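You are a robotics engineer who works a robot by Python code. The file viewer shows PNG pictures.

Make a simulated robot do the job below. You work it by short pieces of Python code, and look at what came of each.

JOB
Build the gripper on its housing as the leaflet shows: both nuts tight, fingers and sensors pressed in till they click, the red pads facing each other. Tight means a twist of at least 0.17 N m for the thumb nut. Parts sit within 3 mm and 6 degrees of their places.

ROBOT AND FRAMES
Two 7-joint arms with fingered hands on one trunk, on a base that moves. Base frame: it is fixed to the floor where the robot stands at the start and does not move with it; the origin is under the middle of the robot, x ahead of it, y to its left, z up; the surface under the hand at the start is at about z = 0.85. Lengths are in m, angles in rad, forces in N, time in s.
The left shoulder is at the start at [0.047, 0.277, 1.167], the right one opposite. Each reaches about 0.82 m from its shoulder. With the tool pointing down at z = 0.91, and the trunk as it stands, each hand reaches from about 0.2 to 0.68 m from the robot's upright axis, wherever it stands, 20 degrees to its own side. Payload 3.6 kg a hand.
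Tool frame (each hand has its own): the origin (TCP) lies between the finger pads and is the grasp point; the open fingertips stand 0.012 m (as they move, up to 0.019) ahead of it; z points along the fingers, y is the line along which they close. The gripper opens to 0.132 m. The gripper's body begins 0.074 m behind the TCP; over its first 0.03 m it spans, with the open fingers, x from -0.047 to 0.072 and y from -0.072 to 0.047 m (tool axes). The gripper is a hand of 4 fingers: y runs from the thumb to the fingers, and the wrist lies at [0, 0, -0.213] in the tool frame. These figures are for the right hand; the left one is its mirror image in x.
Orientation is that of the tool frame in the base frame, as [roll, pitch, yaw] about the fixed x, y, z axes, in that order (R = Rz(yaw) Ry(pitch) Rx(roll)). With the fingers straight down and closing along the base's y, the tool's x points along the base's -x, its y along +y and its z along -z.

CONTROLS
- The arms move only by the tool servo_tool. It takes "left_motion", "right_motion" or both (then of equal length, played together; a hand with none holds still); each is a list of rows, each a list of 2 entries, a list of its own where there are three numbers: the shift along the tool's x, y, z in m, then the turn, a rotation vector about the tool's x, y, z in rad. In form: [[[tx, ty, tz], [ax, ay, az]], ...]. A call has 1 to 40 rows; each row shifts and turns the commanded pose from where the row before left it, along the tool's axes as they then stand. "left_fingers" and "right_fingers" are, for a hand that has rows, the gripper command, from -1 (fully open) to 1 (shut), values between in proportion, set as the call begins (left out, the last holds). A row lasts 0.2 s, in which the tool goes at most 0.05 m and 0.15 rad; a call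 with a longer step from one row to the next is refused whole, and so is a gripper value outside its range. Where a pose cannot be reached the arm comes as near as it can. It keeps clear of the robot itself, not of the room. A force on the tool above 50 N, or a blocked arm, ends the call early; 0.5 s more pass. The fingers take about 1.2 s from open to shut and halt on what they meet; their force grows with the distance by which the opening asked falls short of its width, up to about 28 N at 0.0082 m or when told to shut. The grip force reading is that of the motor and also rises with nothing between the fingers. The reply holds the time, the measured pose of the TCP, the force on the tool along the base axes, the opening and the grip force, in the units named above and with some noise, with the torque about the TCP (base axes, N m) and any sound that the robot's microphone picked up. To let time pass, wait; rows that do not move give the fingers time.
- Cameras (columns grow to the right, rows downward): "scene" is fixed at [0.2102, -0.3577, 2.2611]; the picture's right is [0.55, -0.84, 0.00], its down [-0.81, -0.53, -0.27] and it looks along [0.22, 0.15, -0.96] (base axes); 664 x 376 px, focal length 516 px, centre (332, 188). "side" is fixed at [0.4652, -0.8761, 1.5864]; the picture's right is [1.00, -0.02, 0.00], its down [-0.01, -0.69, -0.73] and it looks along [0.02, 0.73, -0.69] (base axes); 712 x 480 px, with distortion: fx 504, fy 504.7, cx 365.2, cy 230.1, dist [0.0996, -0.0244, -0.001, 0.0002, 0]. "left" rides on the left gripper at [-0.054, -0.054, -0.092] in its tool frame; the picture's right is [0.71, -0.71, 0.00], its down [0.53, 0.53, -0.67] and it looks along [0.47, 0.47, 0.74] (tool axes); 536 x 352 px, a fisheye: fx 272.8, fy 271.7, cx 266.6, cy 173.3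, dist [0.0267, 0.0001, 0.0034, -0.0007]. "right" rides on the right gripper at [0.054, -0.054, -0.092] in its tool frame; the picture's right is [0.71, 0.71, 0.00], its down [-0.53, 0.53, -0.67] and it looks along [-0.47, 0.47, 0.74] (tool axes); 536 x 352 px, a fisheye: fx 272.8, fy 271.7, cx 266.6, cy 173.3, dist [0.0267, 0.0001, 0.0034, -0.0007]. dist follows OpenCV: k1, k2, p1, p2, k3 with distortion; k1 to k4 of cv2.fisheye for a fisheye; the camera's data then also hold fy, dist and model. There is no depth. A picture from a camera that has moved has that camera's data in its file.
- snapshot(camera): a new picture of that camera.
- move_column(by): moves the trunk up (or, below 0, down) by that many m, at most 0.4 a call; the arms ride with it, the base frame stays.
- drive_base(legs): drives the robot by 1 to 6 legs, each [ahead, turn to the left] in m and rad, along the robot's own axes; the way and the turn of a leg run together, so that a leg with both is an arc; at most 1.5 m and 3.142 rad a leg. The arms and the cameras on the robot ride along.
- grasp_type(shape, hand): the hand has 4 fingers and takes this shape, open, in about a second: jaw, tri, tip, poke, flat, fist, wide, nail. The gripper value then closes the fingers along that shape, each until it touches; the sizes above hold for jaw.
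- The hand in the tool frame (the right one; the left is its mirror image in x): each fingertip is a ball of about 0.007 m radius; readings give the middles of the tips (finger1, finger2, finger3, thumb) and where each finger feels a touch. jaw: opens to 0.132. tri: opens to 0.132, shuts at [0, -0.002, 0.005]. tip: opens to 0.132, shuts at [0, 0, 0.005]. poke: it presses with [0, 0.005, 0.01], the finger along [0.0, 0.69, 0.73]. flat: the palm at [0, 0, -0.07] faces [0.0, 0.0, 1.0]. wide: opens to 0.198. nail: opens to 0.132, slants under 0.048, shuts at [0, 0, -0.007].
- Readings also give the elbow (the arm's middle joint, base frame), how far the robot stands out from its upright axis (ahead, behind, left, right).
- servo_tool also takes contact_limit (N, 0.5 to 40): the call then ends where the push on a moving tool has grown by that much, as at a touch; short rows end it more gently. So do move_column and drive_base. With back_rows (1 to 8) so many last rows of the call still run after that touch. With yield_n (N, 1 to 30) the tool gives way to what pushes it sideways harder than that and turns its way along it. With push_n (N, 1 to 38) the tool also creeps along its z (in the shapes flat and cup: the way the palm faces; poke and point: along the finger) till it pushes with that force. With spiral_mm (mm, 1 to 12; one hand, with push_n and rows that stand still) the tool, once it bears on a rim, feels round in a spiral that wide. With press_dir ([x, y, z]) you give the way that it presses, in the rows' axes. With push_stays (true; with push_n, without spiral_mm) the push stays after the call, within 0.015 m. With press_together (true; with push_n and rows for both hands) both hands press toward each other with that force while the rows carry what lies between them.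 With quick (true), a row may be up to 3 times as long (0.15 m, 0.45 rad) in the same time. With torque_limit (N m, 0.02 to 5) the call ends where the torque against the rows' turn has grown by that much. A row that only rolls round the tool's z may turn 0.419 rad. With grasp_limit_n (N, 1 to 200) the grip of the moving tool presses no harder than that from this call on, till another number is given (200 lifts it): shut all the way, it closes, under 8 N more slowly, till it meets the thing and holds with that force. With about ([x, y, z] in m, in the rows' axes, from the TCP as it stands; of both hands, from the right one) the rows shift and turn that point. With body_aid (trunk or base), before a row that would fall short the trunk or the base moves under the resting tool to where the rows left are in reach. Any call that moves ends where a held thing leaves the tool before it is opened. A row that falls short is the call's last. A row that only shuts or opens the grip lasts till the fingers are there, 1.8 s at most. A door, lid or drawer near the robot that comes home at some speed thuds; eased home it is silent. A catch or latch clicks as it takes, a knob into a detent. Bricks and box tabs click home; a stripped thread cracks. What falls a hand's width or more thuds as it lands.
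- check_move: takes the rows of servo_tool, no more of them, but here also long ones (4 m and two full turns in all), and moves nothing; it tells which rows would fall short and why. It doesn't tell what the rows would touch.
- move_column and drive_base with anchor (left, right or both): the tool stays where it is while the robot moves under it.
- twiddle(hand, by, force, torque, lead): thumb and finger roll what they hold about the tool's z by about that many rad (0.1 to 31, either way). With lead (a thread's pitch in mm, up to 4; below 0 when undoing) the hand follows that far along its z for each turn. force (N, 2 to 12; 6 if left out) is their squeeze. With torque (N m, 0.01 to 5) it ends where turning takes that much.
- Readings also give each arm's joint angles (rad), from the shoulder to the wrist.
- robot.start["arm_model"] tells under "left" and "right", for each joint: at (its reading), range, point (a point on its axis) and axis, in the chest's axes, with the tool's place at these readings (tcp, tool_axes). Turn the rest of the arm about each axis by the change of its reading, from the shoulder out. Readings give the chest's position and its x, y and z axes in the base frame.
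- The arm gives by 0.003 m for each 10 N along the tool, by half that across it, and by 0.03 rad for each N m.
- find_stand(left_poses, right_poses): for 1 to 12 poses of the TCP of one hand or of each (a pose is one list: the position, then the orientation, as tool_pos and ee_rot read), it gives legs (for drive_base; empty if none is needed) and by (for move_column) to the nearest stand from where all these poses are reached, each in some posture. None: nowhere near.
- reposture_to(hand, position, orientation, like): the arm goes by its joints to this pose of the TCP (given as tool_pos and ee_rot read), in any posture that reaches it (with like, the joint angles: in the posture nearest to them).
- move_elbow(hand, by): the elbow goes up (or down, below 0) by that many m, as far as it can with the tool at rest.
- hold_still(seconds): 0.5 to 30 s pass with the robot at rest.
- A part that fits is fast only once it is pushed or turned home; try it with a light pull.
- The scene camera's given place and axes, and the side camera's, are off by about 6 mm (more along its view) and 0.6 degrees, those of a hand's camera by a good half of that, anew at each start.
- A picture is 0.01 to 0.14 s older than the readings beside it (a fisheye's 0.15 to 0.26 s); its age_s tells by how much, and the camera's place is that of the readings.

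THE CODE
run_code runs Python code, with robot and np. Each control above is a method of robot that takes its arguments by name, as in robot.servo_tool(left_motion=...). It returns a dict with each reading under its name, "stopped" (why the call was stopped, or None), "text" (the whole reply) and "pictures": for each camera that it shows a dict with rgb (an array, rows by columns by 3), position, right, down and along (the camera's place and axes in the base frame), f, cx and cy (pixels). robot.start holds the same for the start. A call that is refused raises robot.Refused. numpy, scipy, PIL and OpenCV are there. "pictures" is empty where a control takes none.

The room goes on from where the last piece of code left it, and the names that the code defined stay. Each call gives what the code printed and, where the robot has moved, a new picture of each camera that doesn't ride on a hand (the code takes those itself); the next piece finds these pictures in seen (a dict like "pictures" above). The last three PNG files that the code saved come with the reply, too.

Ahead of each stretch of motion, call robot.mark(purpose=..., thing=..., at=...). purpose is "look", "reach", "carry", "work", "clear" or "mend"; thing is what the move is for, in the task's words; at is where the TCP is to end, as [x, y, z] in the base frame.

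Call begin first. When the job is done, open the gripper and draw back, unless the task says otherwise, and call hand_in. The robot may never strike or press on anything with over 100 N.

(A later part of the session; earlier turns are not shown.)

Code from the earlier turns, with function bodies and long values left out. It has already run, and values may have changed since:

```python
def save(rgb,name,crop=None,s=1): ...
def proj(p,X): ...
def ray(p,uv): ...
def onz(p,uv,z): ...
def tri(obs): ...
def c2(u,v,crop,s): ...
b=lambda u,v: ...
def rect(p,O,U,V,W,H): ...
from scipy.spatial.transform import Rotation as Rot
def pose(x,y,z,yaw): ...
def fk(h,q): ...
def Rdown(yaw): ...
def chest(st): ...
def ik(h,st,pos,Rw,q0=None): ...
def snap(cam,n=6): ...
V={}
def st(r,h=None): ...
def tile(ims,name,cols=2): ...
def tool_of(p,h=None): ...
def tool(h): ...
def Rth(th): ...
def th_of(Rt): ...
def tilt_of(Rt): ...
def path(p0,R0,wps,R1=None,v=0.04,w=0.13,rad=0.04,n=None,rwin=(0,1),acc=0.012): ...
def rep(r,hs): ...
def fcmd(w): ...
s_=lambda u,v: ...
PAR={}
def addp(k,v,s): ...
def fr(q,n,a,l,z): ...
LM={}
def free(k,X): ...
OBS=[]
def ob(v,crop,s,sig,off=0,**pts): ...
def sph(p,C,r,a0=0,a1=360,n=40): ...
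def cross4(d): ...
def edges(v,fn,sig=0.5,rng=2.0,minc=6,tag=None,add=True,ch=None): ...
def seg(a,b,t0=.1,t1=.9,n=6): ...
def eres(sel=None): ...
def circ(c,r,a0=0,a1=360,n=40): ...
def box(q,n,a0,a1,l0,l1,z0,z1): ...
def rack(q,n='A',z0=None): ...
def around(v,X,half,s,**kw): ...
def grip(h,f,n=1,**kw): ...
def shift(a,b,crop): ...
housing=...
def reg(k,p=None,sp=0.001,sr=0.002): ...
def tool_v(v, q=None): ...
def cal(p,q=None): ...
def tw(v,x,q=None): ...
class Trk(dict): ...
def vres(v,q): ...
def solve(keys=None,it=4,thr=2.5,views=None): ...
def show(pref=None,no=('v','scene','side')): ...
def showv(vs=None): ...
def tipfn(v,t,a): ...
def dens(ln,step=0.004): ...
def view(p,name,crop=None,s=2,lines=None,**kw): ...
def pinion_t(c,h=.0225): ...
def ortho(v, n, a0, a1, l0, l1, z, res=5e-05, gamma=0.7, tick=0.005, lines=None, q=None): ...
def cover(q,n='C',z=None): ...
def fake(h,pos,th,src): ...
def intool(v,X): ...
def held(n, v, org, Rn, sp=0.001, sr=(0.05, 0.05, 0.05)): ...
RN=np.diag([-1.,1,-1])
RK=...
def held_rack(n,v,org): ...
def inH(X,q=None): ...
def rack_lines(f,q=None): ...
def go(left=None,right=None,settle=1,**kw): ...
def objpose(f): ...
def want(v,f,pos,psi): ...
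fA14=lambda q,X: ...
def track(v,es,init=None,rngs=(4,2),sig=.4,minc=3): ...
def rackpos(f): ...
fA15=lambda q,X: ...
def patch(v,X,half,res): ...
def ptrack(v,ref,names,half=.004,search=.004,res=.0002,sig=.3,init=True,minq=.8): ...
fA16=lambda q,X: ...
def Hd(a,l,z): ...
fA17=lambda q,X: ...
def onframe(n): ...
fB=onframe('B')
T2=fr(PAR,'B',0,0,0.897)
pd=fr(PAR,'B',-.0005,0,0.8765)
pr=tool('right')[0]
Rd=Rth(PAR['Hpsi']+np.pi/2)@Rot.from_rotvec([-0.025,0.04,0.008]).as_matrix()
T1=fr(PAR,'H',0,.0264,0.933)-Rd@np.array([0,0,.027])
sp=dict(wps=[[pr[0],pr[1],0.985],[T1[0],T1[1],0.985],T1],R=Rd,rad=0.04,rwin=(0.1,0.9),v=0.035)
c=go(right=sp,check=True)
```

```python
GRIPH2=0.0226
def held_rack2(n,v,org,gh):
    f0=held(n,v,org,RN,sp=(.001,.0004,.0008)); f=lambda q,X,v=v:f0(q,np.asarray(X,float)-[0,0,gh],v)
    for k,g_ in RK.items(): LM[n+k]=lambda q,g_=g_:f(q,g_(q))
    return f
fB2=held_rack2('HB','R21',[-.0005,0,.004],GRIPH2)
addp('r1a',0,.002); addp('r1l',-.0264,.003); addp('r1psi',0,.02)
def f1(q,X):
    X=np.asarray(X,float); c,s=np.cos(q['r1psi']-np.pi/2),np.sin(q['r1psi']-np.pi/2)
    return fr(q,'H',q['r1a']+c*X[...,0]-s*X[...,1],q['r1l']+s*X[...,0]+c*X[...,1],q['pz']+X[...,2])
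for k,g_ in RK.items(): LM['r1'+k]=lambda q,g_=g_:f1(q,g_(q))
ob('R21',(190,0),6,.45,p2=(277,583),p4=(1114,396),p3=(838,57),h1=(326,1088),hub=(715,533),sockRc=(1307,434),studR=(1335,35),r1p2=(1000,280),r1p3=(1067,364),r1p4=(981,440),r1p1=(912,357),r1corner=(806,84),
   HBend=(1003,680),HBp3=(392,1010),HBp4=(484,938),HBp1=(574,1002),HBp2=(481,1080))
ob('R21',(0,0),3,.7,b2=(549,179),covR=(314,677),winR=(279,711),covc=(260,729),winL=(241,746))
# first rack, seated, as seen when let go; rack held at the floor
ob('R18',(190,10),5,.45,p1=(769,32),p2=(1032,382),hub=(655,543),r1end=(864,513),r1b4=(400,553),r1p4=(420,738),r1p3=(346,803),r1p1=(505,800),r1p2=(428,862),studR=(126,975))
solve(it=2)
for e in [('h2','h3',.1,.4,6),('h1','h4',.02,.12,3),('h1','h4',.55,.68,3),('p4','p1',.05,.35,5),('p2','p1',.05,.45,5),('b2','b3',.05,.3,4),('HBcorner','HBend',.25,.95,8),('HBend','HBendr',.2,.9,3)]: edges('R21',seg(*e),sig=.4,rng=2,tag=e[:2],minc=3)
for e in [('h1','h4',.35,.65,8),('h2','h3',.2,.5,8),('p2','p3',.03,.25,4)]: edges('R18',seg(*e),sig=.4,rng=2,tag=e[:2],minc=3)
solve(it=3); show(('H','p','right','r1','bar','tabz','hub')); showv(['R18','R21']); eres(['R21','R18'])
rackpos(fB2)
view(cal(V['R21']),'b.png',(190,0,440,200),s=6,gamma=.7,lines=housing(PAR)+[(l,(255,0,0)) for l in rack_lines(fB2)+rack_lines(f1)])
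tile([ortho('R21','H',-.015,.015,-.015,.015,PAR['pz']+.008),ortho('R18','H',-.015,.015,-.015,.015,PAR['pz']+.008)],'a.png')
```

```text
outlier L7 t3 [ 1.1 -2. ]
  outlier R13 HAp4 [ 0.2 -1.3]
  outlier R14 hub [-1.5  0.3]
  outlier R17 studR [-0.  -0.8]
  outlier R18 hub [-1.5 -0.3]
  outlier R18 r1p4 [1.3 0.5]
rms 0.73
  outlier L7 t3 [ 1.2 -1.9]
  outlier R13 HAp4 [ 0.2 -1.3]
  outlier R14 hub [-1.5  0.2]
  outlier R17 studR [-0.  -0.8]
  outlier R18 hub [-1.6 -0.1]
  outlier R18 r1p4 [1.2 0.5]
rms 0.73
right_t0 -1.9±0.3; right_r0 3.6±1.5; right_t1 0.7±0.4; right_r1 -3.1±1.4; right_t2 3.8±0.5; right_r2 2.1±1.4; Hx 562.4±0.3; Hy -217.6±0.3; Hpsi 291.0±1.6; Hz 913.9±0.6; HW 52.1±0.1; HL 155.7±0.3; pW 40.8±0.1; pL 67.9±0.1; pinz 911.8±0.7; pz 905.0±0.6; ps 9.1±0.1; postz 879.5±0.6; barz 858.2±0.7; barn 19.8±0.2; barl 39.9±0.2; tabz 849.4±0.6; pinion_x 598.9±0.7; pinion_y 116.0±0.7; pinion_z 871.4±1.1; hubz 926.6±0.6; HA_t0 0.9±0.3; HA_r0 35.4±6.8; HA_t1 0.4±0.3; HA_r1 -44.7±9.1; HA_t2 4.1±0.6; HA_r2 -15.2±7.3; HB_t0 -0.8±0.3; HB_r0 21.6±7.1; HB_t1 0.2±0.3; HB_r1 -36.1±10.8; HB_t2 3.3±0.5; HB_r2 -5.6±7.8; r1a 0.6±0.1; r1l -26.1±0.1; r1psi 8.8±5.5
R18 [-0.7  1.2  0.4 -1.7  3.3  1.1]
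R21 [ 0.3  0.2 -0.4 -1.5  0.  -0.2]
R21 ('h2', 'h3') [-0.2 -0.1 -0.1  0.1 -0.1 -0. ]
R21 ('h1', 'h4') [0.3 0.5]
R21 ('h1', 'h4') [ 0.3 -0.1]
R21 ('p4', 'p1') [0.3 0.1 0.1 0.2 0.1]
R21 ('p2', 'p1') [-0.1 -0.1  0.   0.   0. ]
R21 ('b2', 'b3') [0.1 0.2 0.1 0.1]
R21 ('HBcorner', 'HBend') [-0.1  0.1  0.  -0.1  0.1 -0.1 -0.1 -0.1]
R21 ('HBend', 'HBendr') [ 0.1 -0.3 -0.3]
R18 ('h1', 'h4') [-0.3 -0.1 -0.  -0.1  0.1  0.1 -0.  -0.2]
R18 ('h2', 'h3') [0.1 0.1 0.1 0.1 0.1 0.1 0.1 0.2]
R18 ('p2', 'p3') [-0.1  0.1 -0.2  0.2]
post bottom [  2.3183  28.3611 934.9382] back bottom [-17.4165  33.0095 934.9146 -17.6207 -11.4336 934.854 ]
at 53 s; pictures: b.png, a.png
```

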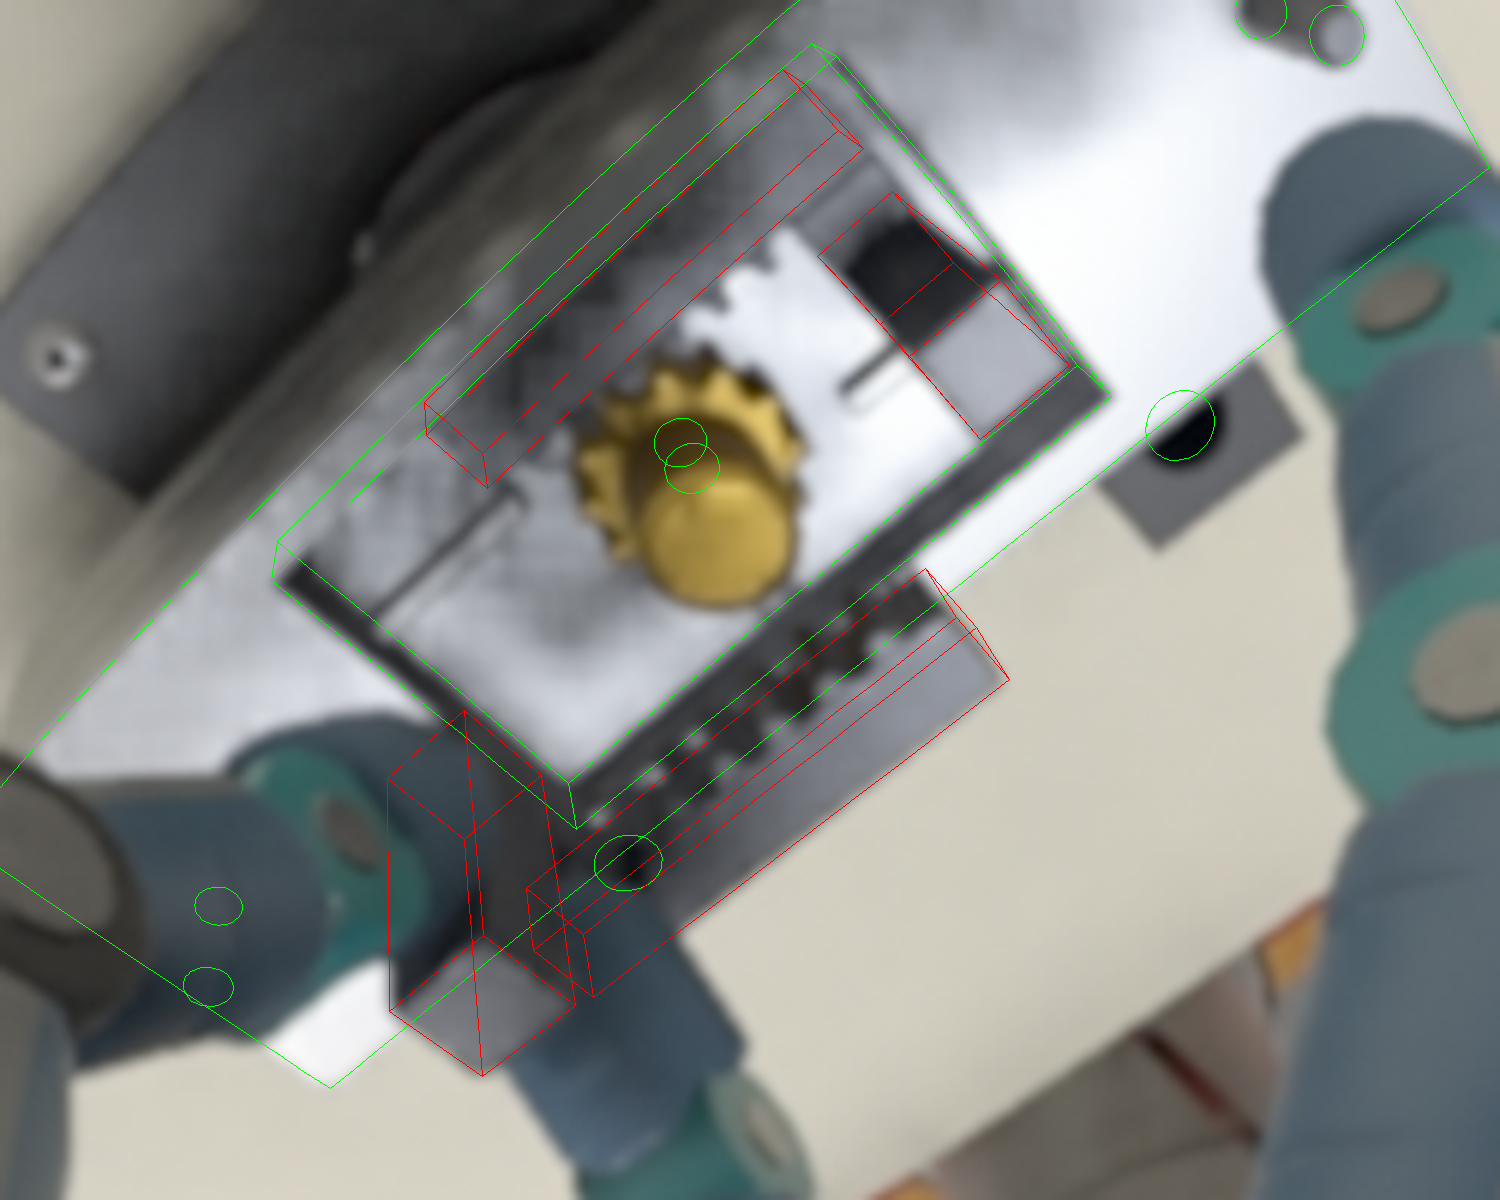

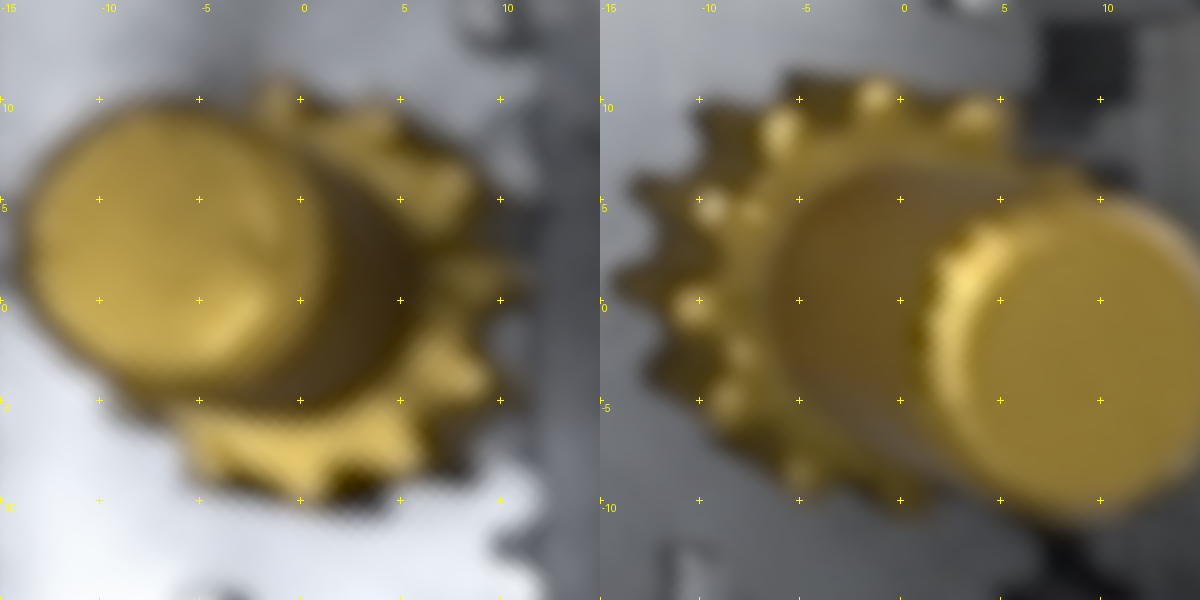

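```python
pd,Rd=want('R21',fB2,fr(PAR,'H',-.0002,.0266,PAR['Hz']+.0015),PAR['Hpsi']+np.pi/2); print(pd-tool_v('R21')[0])
r=go(right=dict(view='R21',wps=[pd+[0,0,.013],pd],R=Rd,v=0.006,rad=.004,rwin=(0,.5)),settle=3)
reg('R22',snap('right'),sp=.0015,sr=.003)
LM['r1post']=lambda q:f1(q,[0,0,q['postz']-q['tabz']]); LM['boltFL']=lambda q:fr(q,'H',q['bW']/2-.009,q['bL']/2-.009,q['bz'])
TR2=['p2','p4','p3','h1','ribL','hub','r1post','sockRc','boltFL']
ptrack('R22','R21',TR2)
fB22=lambda q,X:fB2(q,X,'R22'); rackpos(fB22)
view(cal(V['R22']),'b.png',(190,10,440,210),s=6,gamma=.7,lines=housing(PAR)+[(l,(255,0,0)) for l in rack_lines(fB22)])
```

```text
[-0.0019 -0.0024 -0.0196]
t 54.7 stopped: None
   ["right joints allow a turn about the tool's z of: [4.538, -1.396]"]
   right [ 0.5511 -0.1941  0.9395] th 106.10 tilt [-0.0081 -0.0391] F [0.5, -0.7, -0.6] M [0.01, -0.01, 0.02] w 0.0053 g 15.5
rms 0.29
rms 0.28
['p2 0.99 (0.0,-0.1)', 'p4 1.00 (0.0,0.0)', 'p3 lost 0.60', 'h1 0.99 (-0.0,-0.0)', 'ribL lost 0.41', 'hub lost 0.71', 'r1post lost 0.35', 'sockRc lost 0.41', 'boltFL 0.97 (-0.0,0.1)']
R22 [ 1.3  1.4  1.  -1.5 -0.1 -0.6]
post bottom [ -2.6912  27.3118 914.5395] back bottom [-22.4255  31.9619 914.488  -22.6339 -12.4812 914.5143]
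at 55 s; pictures: scene, side, b.png
```

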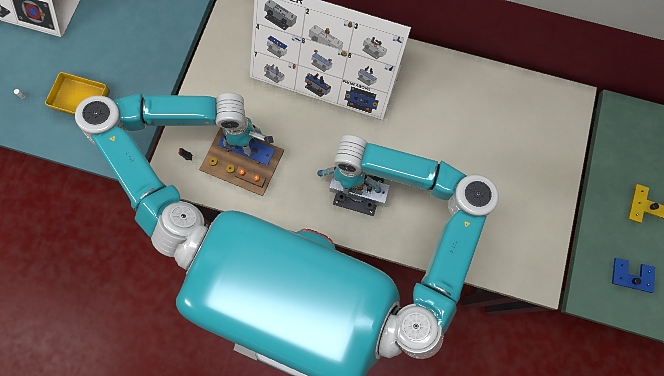

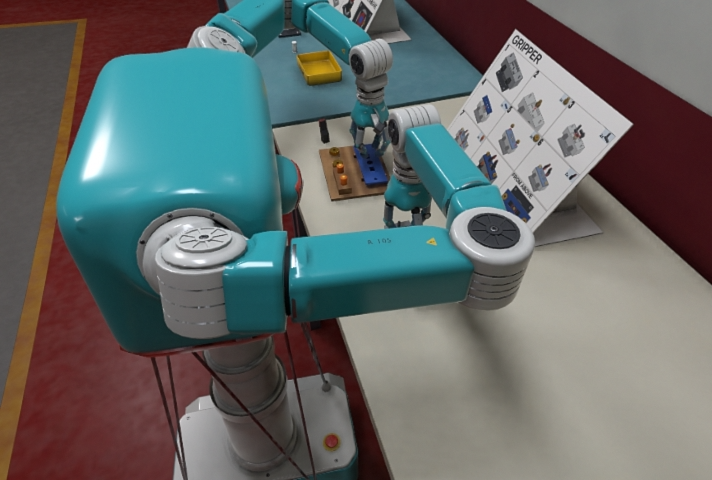

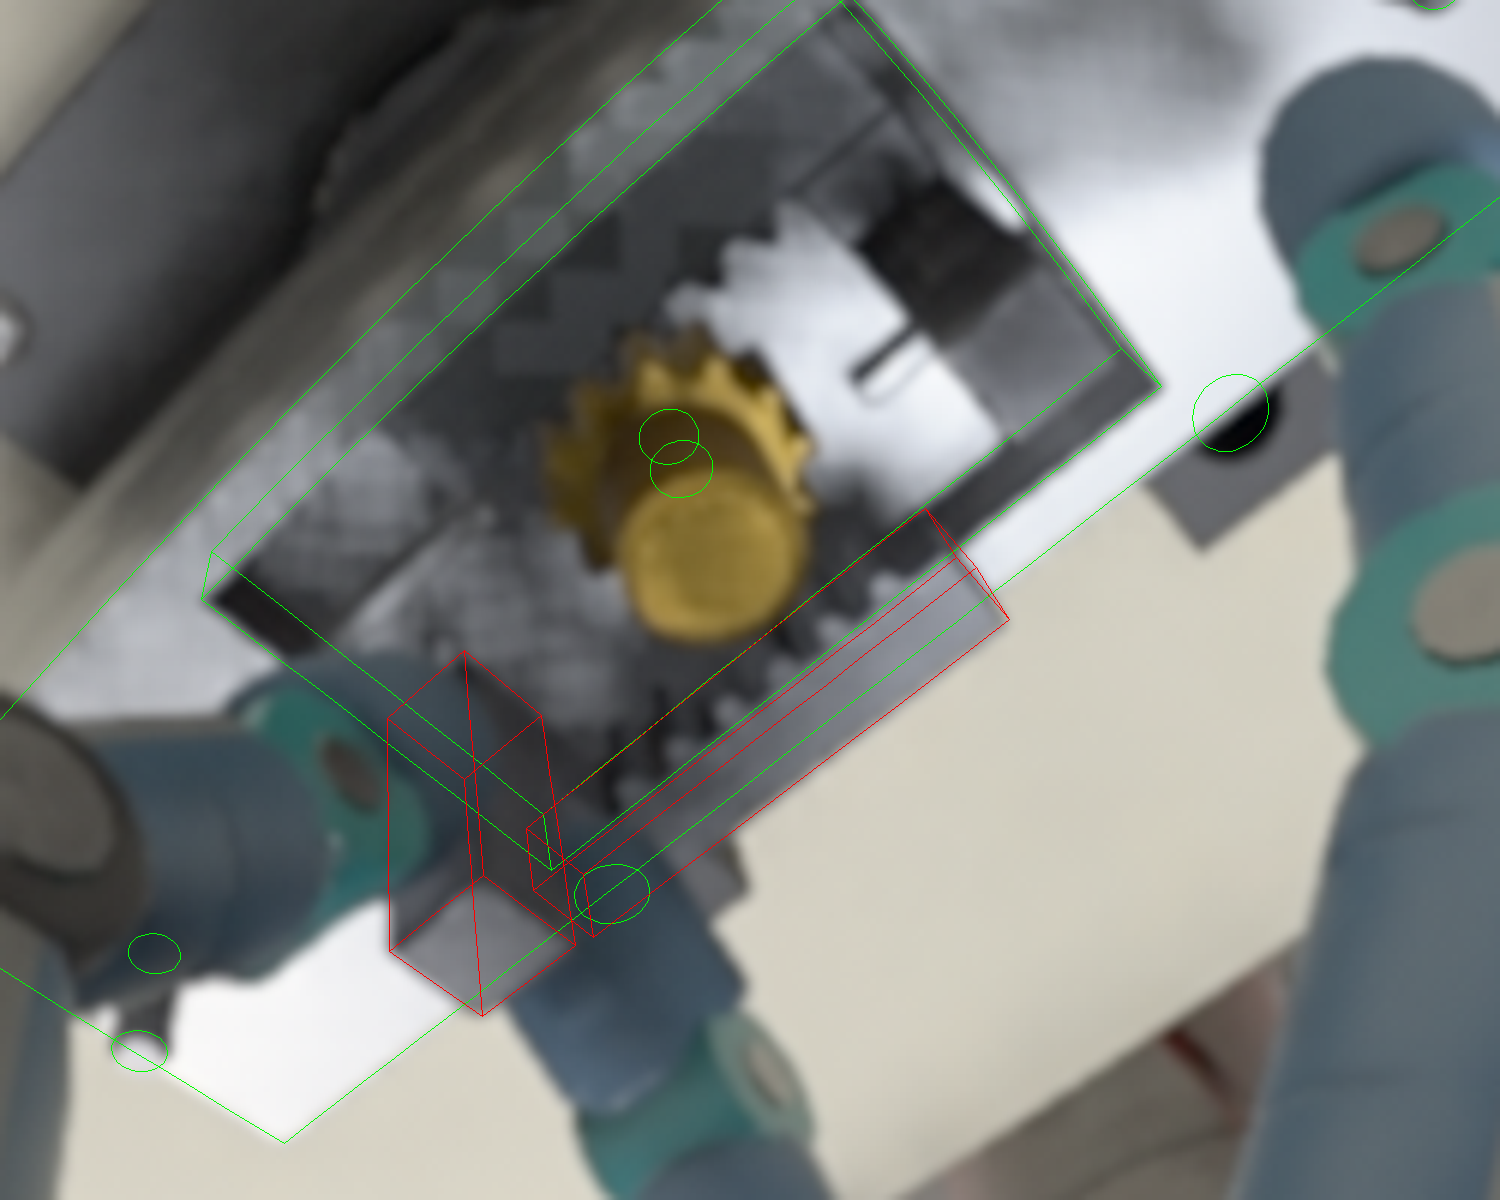

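```python
pd,Rd=want('R22',fB22,fr(PAR,'H',-.0003,.0266,PAR['Hz']+.001),PAR['Hpsi']+np.pi/2); print(pd-tool_v('R22')[0])
r=go(right=dict(view='R22',wps=[pd],R=Rd,v=0.0015),settle=3)
reg('R23',snap('right'),sp=.0015,sr=.003)
ptrack('R23','R22',TR2)
fB23=lambda q,X:fB2(q,X,'R23'); rackpos(fB23)
view(cal(V['R23']),'b.png',(190,10,440,210),s=5,gamma=.7,lines=housing(PAR)+[(l,(255,0,0)) for l in rack_lines(fB23)])
```

```text
[0.0026 0.     0.0003]
t 55.8 stopped: None
   ["right joints allow a turn about the tool's z of: [4.538, -1.396]"]
   right [ 0.5553 -0.1942  0.9415] th 106.59 tilt [-0.0098 -0.0385] F [-0.1, 1.4, -0.7] M [0.0, 0.02, 0.04] w 0.0053 g 16.1
  outlier R23 sockRc [0.7 5.2]
rms 5.58
  outlier R23 p4 [-0.9 -0. ]
  outlier R23 ribL [ 0.8 -6.5]
  outlier R23 sockRc [0.6 5.2]
rms 8.10
['p2 0.99 (-0.1,-0.0)', 'p4 0.99 (-0.2,-0.3)', 'p3 lost 0.61', 'h1 1.00 (-0.1,0.2)', 'ribL 0.81 (-3.1,2.2)', 'hub lost 0.55', 'r1post lost 0.80', 'sockRc 0.86 (3.5,-0.2)', 'boltFL 0.97 (-0.0,-0.1)']
R23 [ 0.8  1.3 -0.4 -2.   1.6 -2.5]
post bottom [  0.7683  26.1577 915.1928] back bottom [-18.9969  30.6747 915.2138 -18.9058 -13.7688 915.1849]
at 56 s; pictures: scene, side, b.png
```

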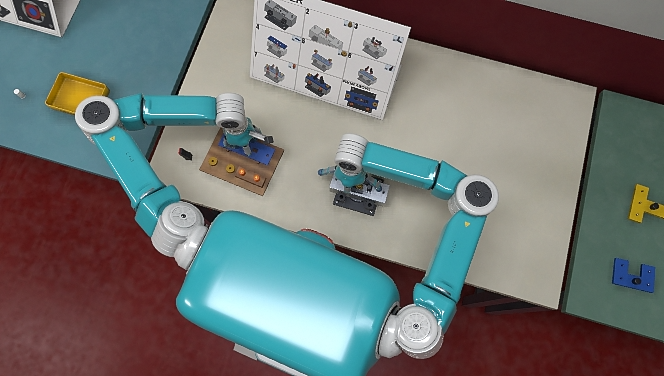

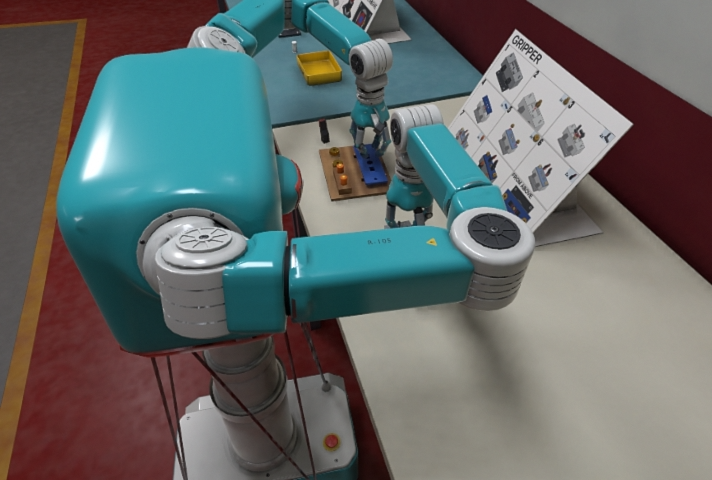

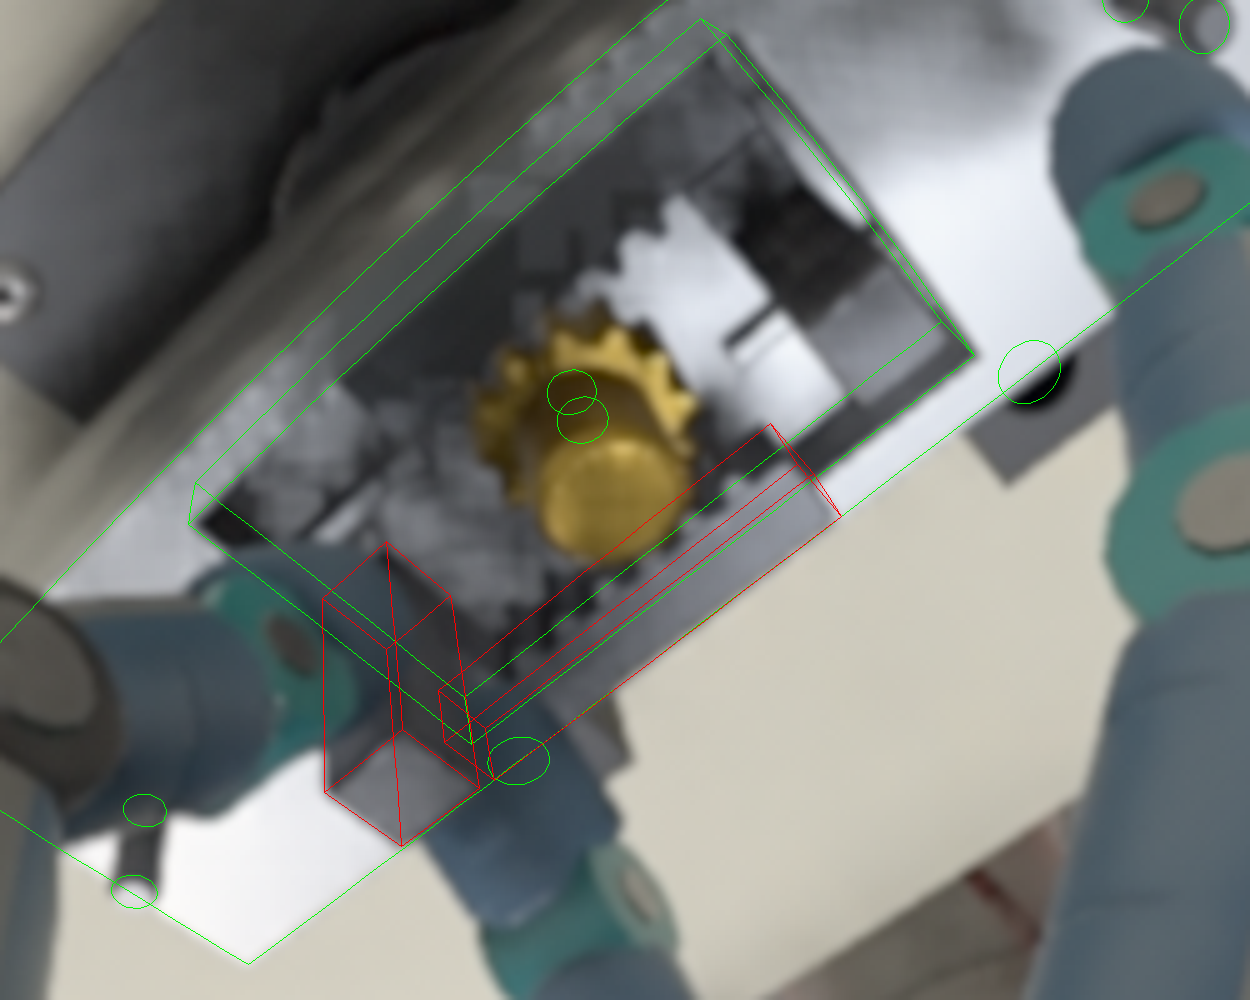

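```python
OBS[:]=[o for o in OBS if o[0]!='R23']
TR2=['p2','p4','h1','boltFL','studL']
ptrack('R23','R22',TR2); rackpos(fB23)
cur=inH(fB23(PAR,[0,0,0])); da,dl=-.0002-cur[0],.0266-cur[1]; print(da,dl)
r=go(right=dict(wps=[Hd(da,dl,-.0005),Hd(da,dl,-.0112)],rel=True,v=0.0012,rad=.0003),contact_limit=2.5,settle=0); print(r['right_touch'])
r=robot.hold_still(seconds=0.5); rep(r,['right'])
reg('R24',snap('right'),sp=.0015,sr=.003)
ptrack('R24','R23',TR2)
fB24=lambda q,X:fB2(q,X,'R24'); rackpos(fB24)
view(cal(V['R24']),'b.png',(190,10,440,210),s=6,gamma=.7,lines=housing(PAR)+[(l,(255,0,0)) for l in rack_lines(fB24)])
```

```text
rms 0.30
rms 0.27
['p2 0.99 (-0.1,-0.0)', 'p4 0.99 (0.0,-0.1)', 'h1 1.00 (0.0,-0.0)', 'boltFL 0.97 (-0.1,0.1)', 'studL 1.00 (0.0,0.0)']
R23 [ 0.6  1.5 -0.8 -0.9 -0.2 -0.6]
post bottom [  0.6566  26.4393 914.7559] back bottom [-19.1174  30.9176 914.7397 -18.9391 -13.5256 914.6859]
-0.000856590274131506 0.0001607324173285539
t 58.7 stopped: None
   ["right joints allow a turn about the tool's z of: [4.538, -1.396]"]
   right [ 0.5535 -0.1931  0.9299] th 106.64 tilt [-0.0094 -0.0384] F [-0.6, 0.6, 1.1] M [-0.02, 0.02, 0.02] w 0.0053 g 15.9
[None, [0.0, 0.0051, 0.0047], None, [-0.0006, -0.0048, 0.0047]]
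t 59.2 stopped: None
   right [ 0.5536 -0.1931  0.93  ] th 106.64 tilt [-0.0093 -0.0388] F [0.0, 0.2, 0.7] M [0.02, -0.01, 0.03] w 0.0053 g 16.3
rms 0.50
rms 0.48
['p2 lost 0.71', 'p4 0.99 (-0.0,-0.1)', 'h1 0.99 (0.2,-0.0)', 'boltFL 0.96 (-0.1,0.2)', 'studL 0.99 (0.0,-0.0)']
R24 [ 1.1 -0.1  0.1 -0.8  0.3 -0.6]
post bottom [ -0.6793  26.2639 904.1079] back bottom [-20.4569  30.7264 904.0925 -20.2429 -13.7167 904.0525]
at 59 s; pictures: scene, side, b.png
```

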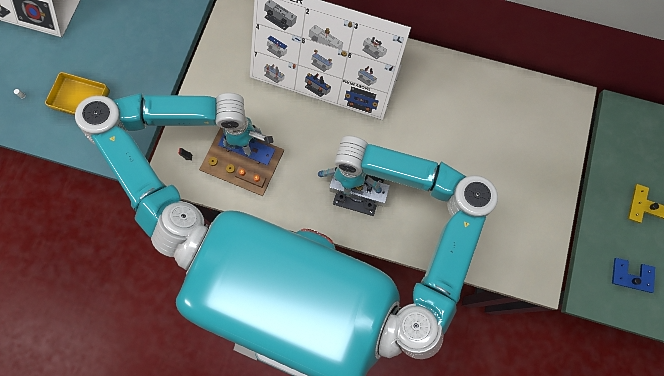

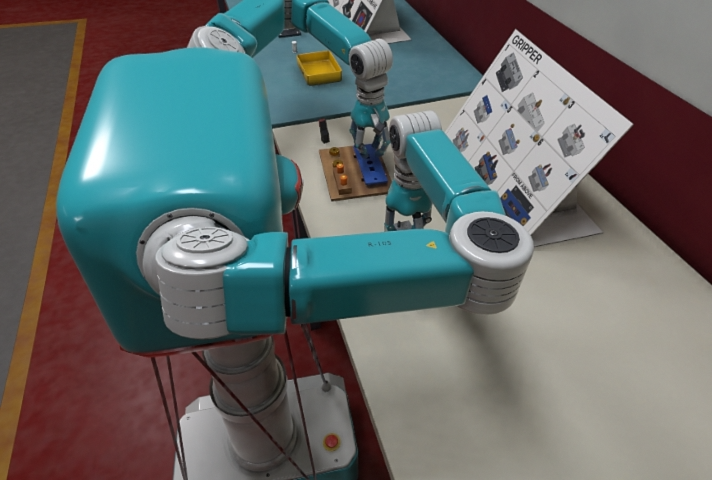

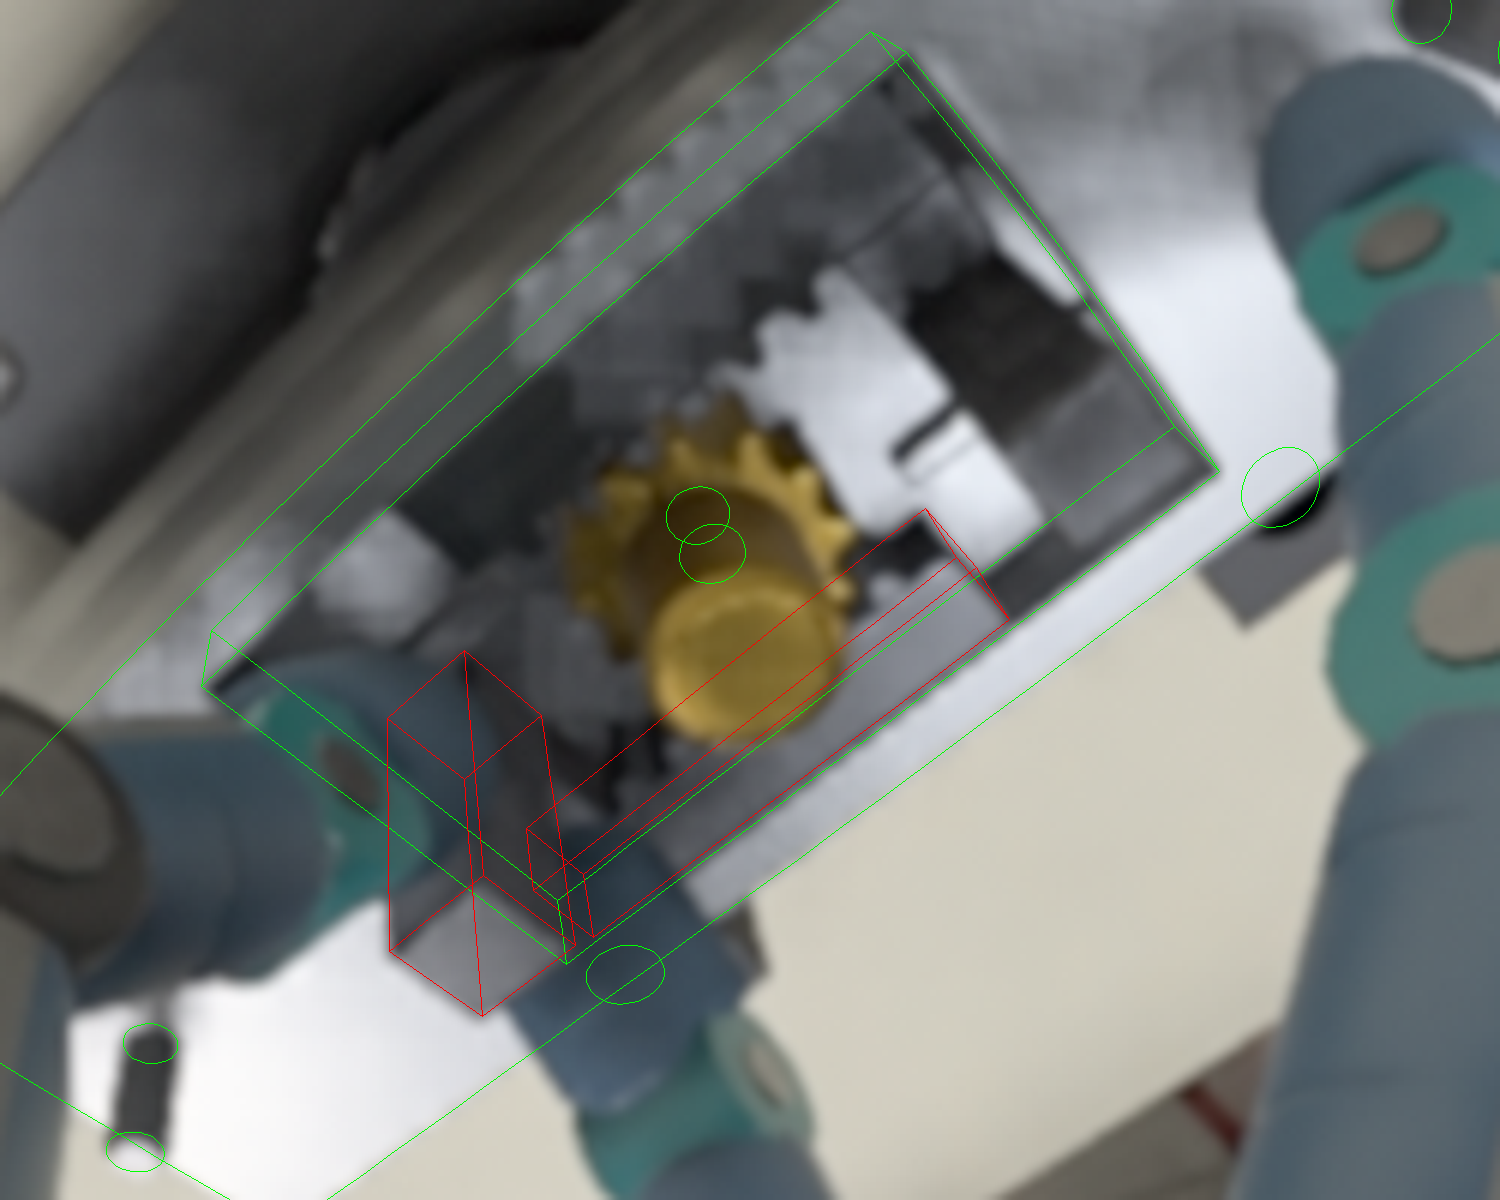

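```python
robot.mark(purpose='clear',thing='second rack',at=list(fr(PAR,'H',0,-.19,0.99)))
r=grip('right',fcmd(0.02),n=3)
reg('R25',snap('right'),sp=.0015,sr=.003); reg('L25',snap('left'),sp=.0012)
view(cal(V['R25']),'a.png',(190,10,440,210),s=5,gamma=.7)
view(V['L25'],'b.png',(185,0,475,220),s=6,gamma=.6,grid=10)
```

```text
t 60.7 stopped: None
   ["right joints allow a turn about the tool's z of: [4.538, -1.396]"]
   right [ 0.5534 -0.1934  0.9296] th 106.65 tilt [-0.0097 -0.0393] F [0.8, -0.9, 0.0] M [0.01, 0.0, 0.02] w 0.0183 g 0.0
   tips [[0.0961, 0.0001, -0.009], [-0.0007, 0.0159, 0.0059], [-0.0952, -0.0005, -0.0091], [0.0, -0.0153, 0.0048]] {}
at 61 s; pictures: scene, side, a.png, b.png
```

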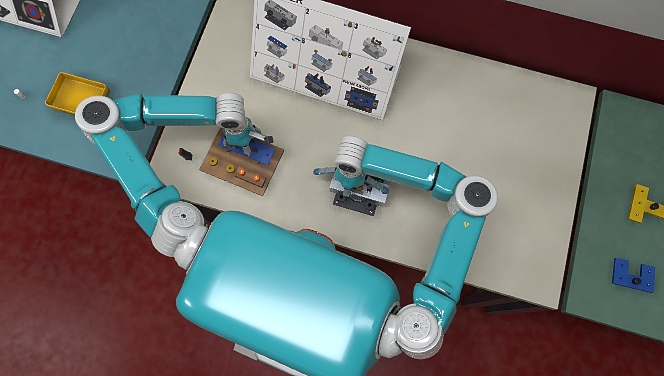

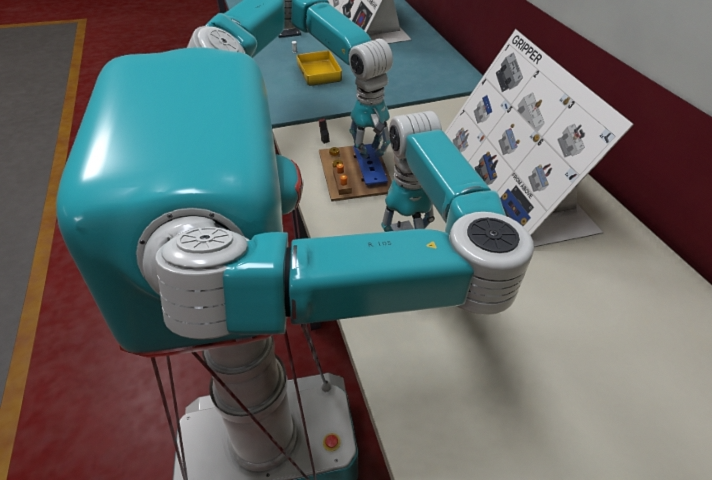

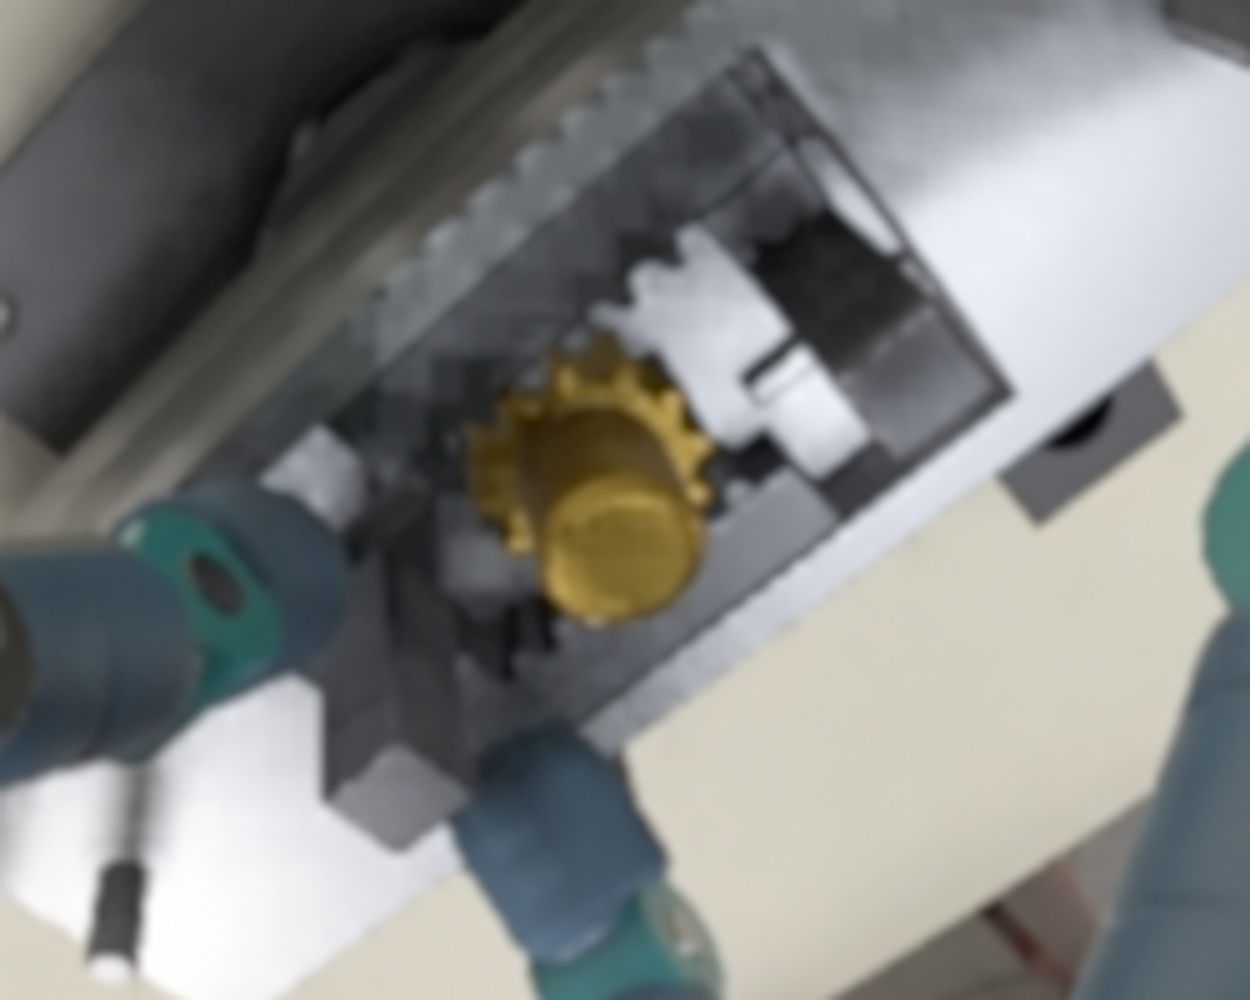

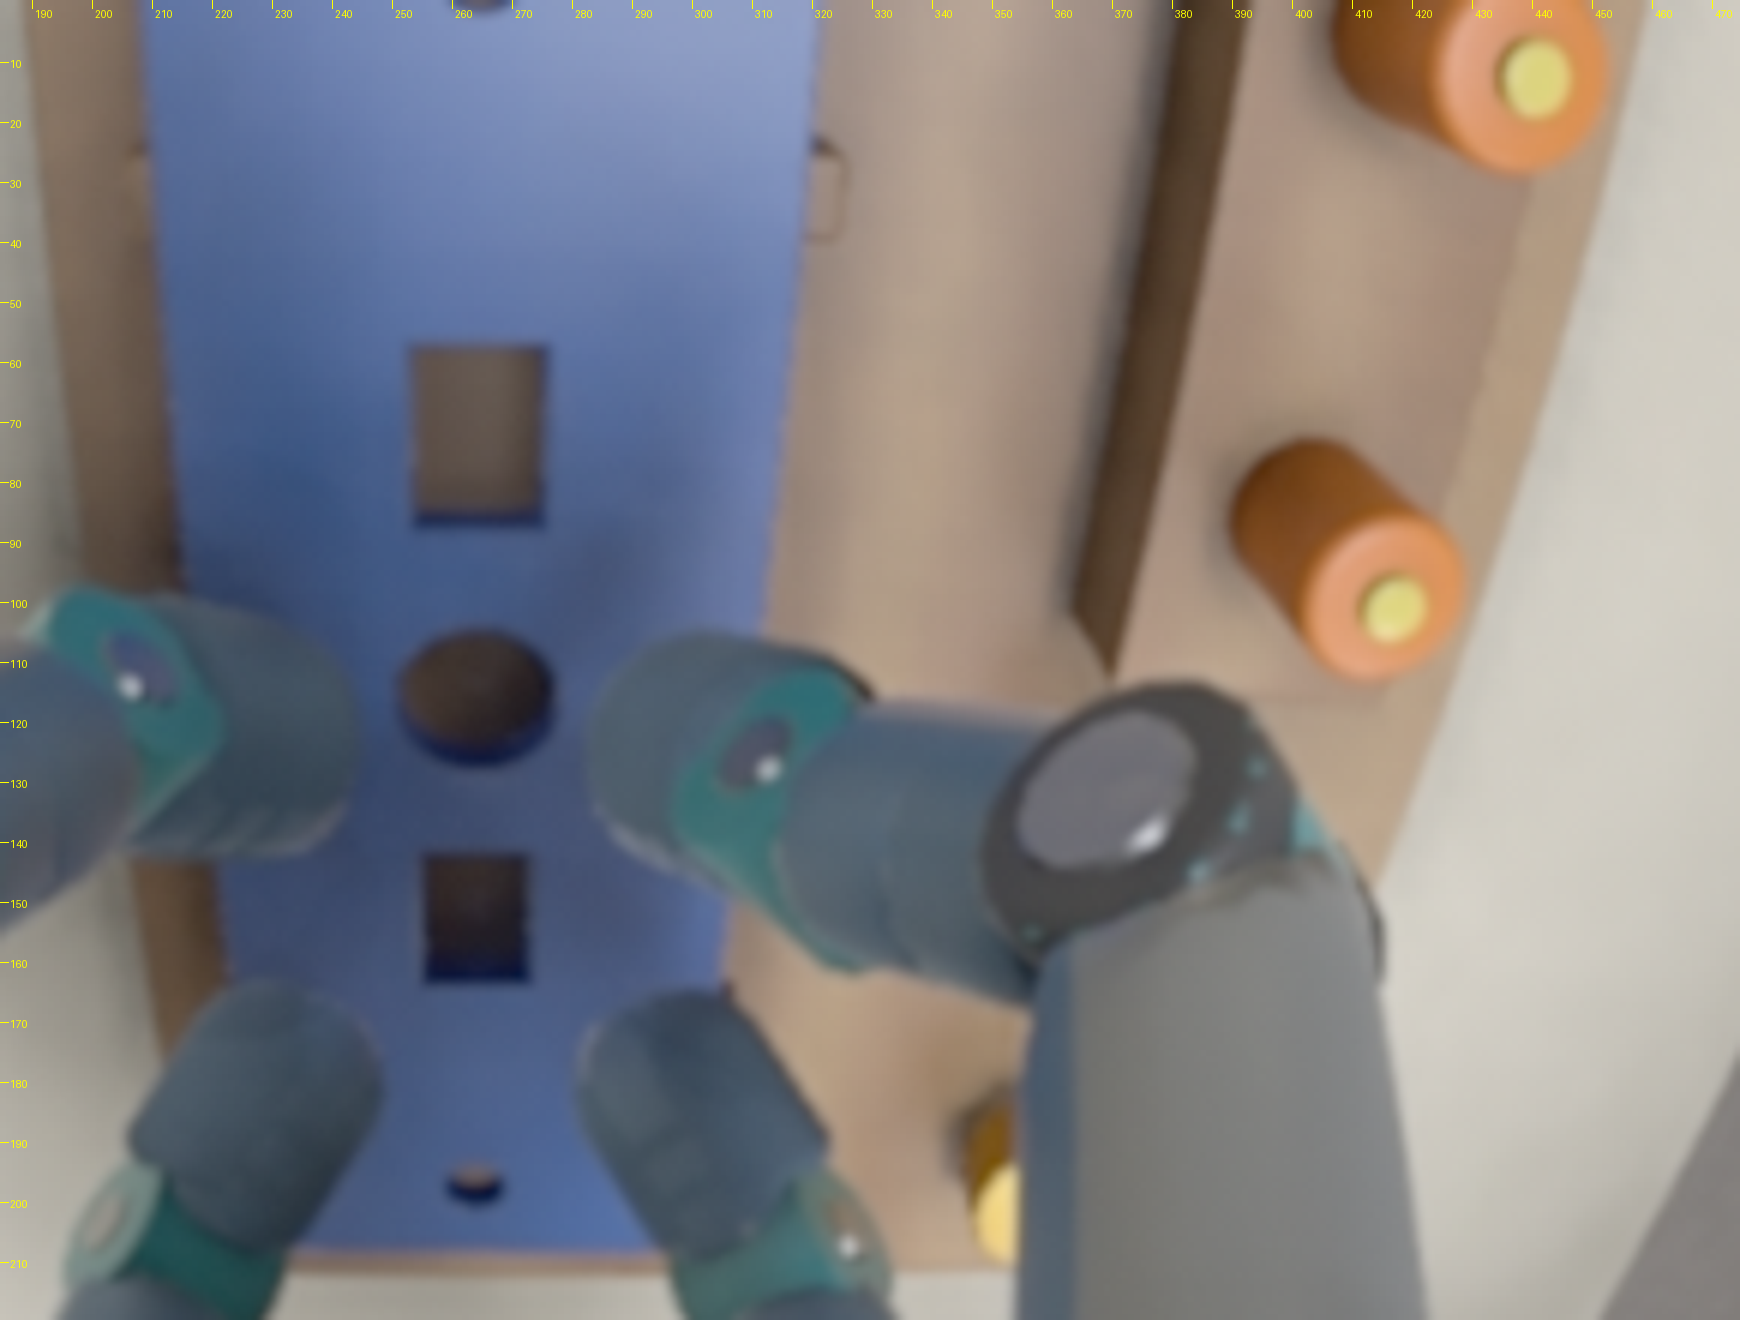

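```python
addp('ww',.011,.002); addp('wh',.016,.003); addp('hr',.0073,.001); addp('Ct',.004,.001)
CV={}
for n,sg in (('L',1),('R',-1)):
    for i,(sa,sl) in enumerate([(-1,1),(1,1),(1,-1),(-1,-1)]): CV[f'w{n}{i+1}']=lambda q,sg=sg,sa=sa,sl=sl:[sa*q['ww']/2,sg*q['wl']+sl*q['wh']/2,0]
    CV['hole'+n]=lambda q,sg=sg:[0,sg*q['ds'],0]
for i,(sa,sl) in enumerate([(-1,1),(1,1),(1,-1),(-1,-1)]): CV[f'k{i+1}']=lambda q,sa=sa,sl=sl:[sa*q['CW']/2,sl*q['CL']/2,0]
CV['mid']=lambda q:[0,0,0]
def fC(q,X): X=np.asarray(X,float); return fr(q,'C',X[...,0],X[...,1],X[...,2]+q['Cz'])
for k,g_ in CV.items(): LM['C'+k]=lambda q,g_=g_:fC(q,g_(q))
LM['CwR1b']=lambda q:fC(q,[0,-q['wl']+q['wh']/2,-q['Ct']]); LM['CwL1b']=lambda q:fC(q,[0,q['wl']+q['wh']/2,-q['Ct']])
ob('L25',(185,0),6,.4,CwR3=(408,345),CwR4=(550,345),CwR2=(413,530),CwR1=(545,530),CwL3=(421,854),CwL4=(531,854),CwL2=(424,984),CwL1=(529,984),covL=(475,1186),sens2=(1537,79),sens1=(1395,608),CwR1b=(479,511),CwL1b=(476,957))
ob('L3',(175,45),5,.8,sens2=(695,452),sens1=(577,540)); ob('R0',(260,90),7,.8,sens2=(512,338),sens1=(640,425))
solve(it=2)
for e in [('c3','c2',.1,.42,8),('c3','c2',.66,.73,3),('c4','c1',.1,.45,8),('c4','c1',.68,.73,3),('c1','c2',.2,.8,5)]: edges('L25',seg(*e),sig=.4,rng=2,tag=e[:2],minc=3)
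edges('L25',lambda q,p:circ(LM['covc'](q),q['hr'],0,345,16),sig=.4,rng=2,tag='hole',minc=2)
solve(it=3); show(('C','w','hr','left','sens','nut')); showv(['L25']); eres(['L25'])
print(intool('L25',LM['covc'](PAR)))
def cover_lines(f,q=None):
    q=q or PAR; Q=dict(q,Cx=0,Cy=0,Cpsi=0)
    o=box(Q,'C',-q['CW']/2,q['CW']/2,-q['CL']/2,q['CL']/2,-q['Ct'],0)+[circ([0,s*q['ds'],0],.003) for s in(1,-1)]+[circ([0,0,0],q['hr'])]
    for s in (1,-1): o+=box(Q,'C',-q['ww']/2,q['ww']/2,s*q['wl']-q['wh']/2,s*q['wl']+q['wh']/2,0,0)[:1]
    return [f(q,l) for l in o]
ortho('L25','C',-.05,.04,-.07,.07,PAR['Cz']-.004,res=.00012,tick=.01).save('a.png')
```

```text
outlier L7 t3 [ 1.2 -1.9]
  outlier R13 HAp4 [ 0.2 -1.3]
  outlier R14 hub [-1.5  0.2]
  outlier R17 studR [-0.  -0.8]
  outlier R18 hub [-1.6 -0.1]
  outlier R18 r1p4 [1.2 0.5]
rms 0.71
  outlier L7 t3 [ 1.2 -1.9]
  outlier R13 HAp4 [ 0.2 -1.3]
  outlier R14 hub [-1.5  0.2]
  outlier R17 studR [-0.  -0.8]
  outlier R18 hub [-1.6 -0.1]
  outlier R18 r1p4 [1.2 0.5]
rms 0.71
left_t0 0.5±0.3; left_r0 -1.9±1.6; left_t1 0.1±0.5; left_r1 -5.9±1.7; left_t2 1.4±0.6; left_r2 0.8±1.5; Cx 495.1±0.5; Cy 118.9±0.5; Cpsi 180.6±2.1; CW 52.3±0.2; CL 156.2±0.4; Cz 872.1±0.7; wl 26.1±0.1; nut1_x 408.1±0.9; nut1_y 175.4±1.2; nut1_z 870.3±1.6; nut2_x 417.5±1.0; nut2_y 121.1±1.2; nut2_z 870.4±1.7; sens1_x 424.4±0.9; sens1_y 81.4±0.7; sens1_z 892.3±1.3; sens2_x 432.5±0.8; sens2_y 36.9±0.6; sens2_z 892.4±1.2; ww 11.4±0.2; wh 17.1±0.2; hr 7.6±0.1; Ct 4.4±0.4
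L25 [ 0.1 -1.2  0.2 -0.3 -0.1  1.2]
L25 ('c3', 'c2') [ 0.2  0.   0.2 -0.  -0.1 -0.  -0.1  0. ]
L25 ('c3', 'c2') [-0.4 -0.2]
L25 ('c4', 'c1') [-0.6 -0.3  0.1  0.2  0.  -0.   0.1 -0.3]
L25 ('c4', 'c1') [-0.2 -0.3]
L25 ('c1', 'c2') [ 0.2  0.1 -0.2 -0.1  0. ]
L25 hole [-0.1 -0.   0.   0.1  0.1 -0.  -0.1 -0.3  0.4  0.1 -0.  -0.2 -0.2  0.1  0.2 -0.2]
[0.0007 0.0008 0.0426]
at 61 s; pictures: a.png
```

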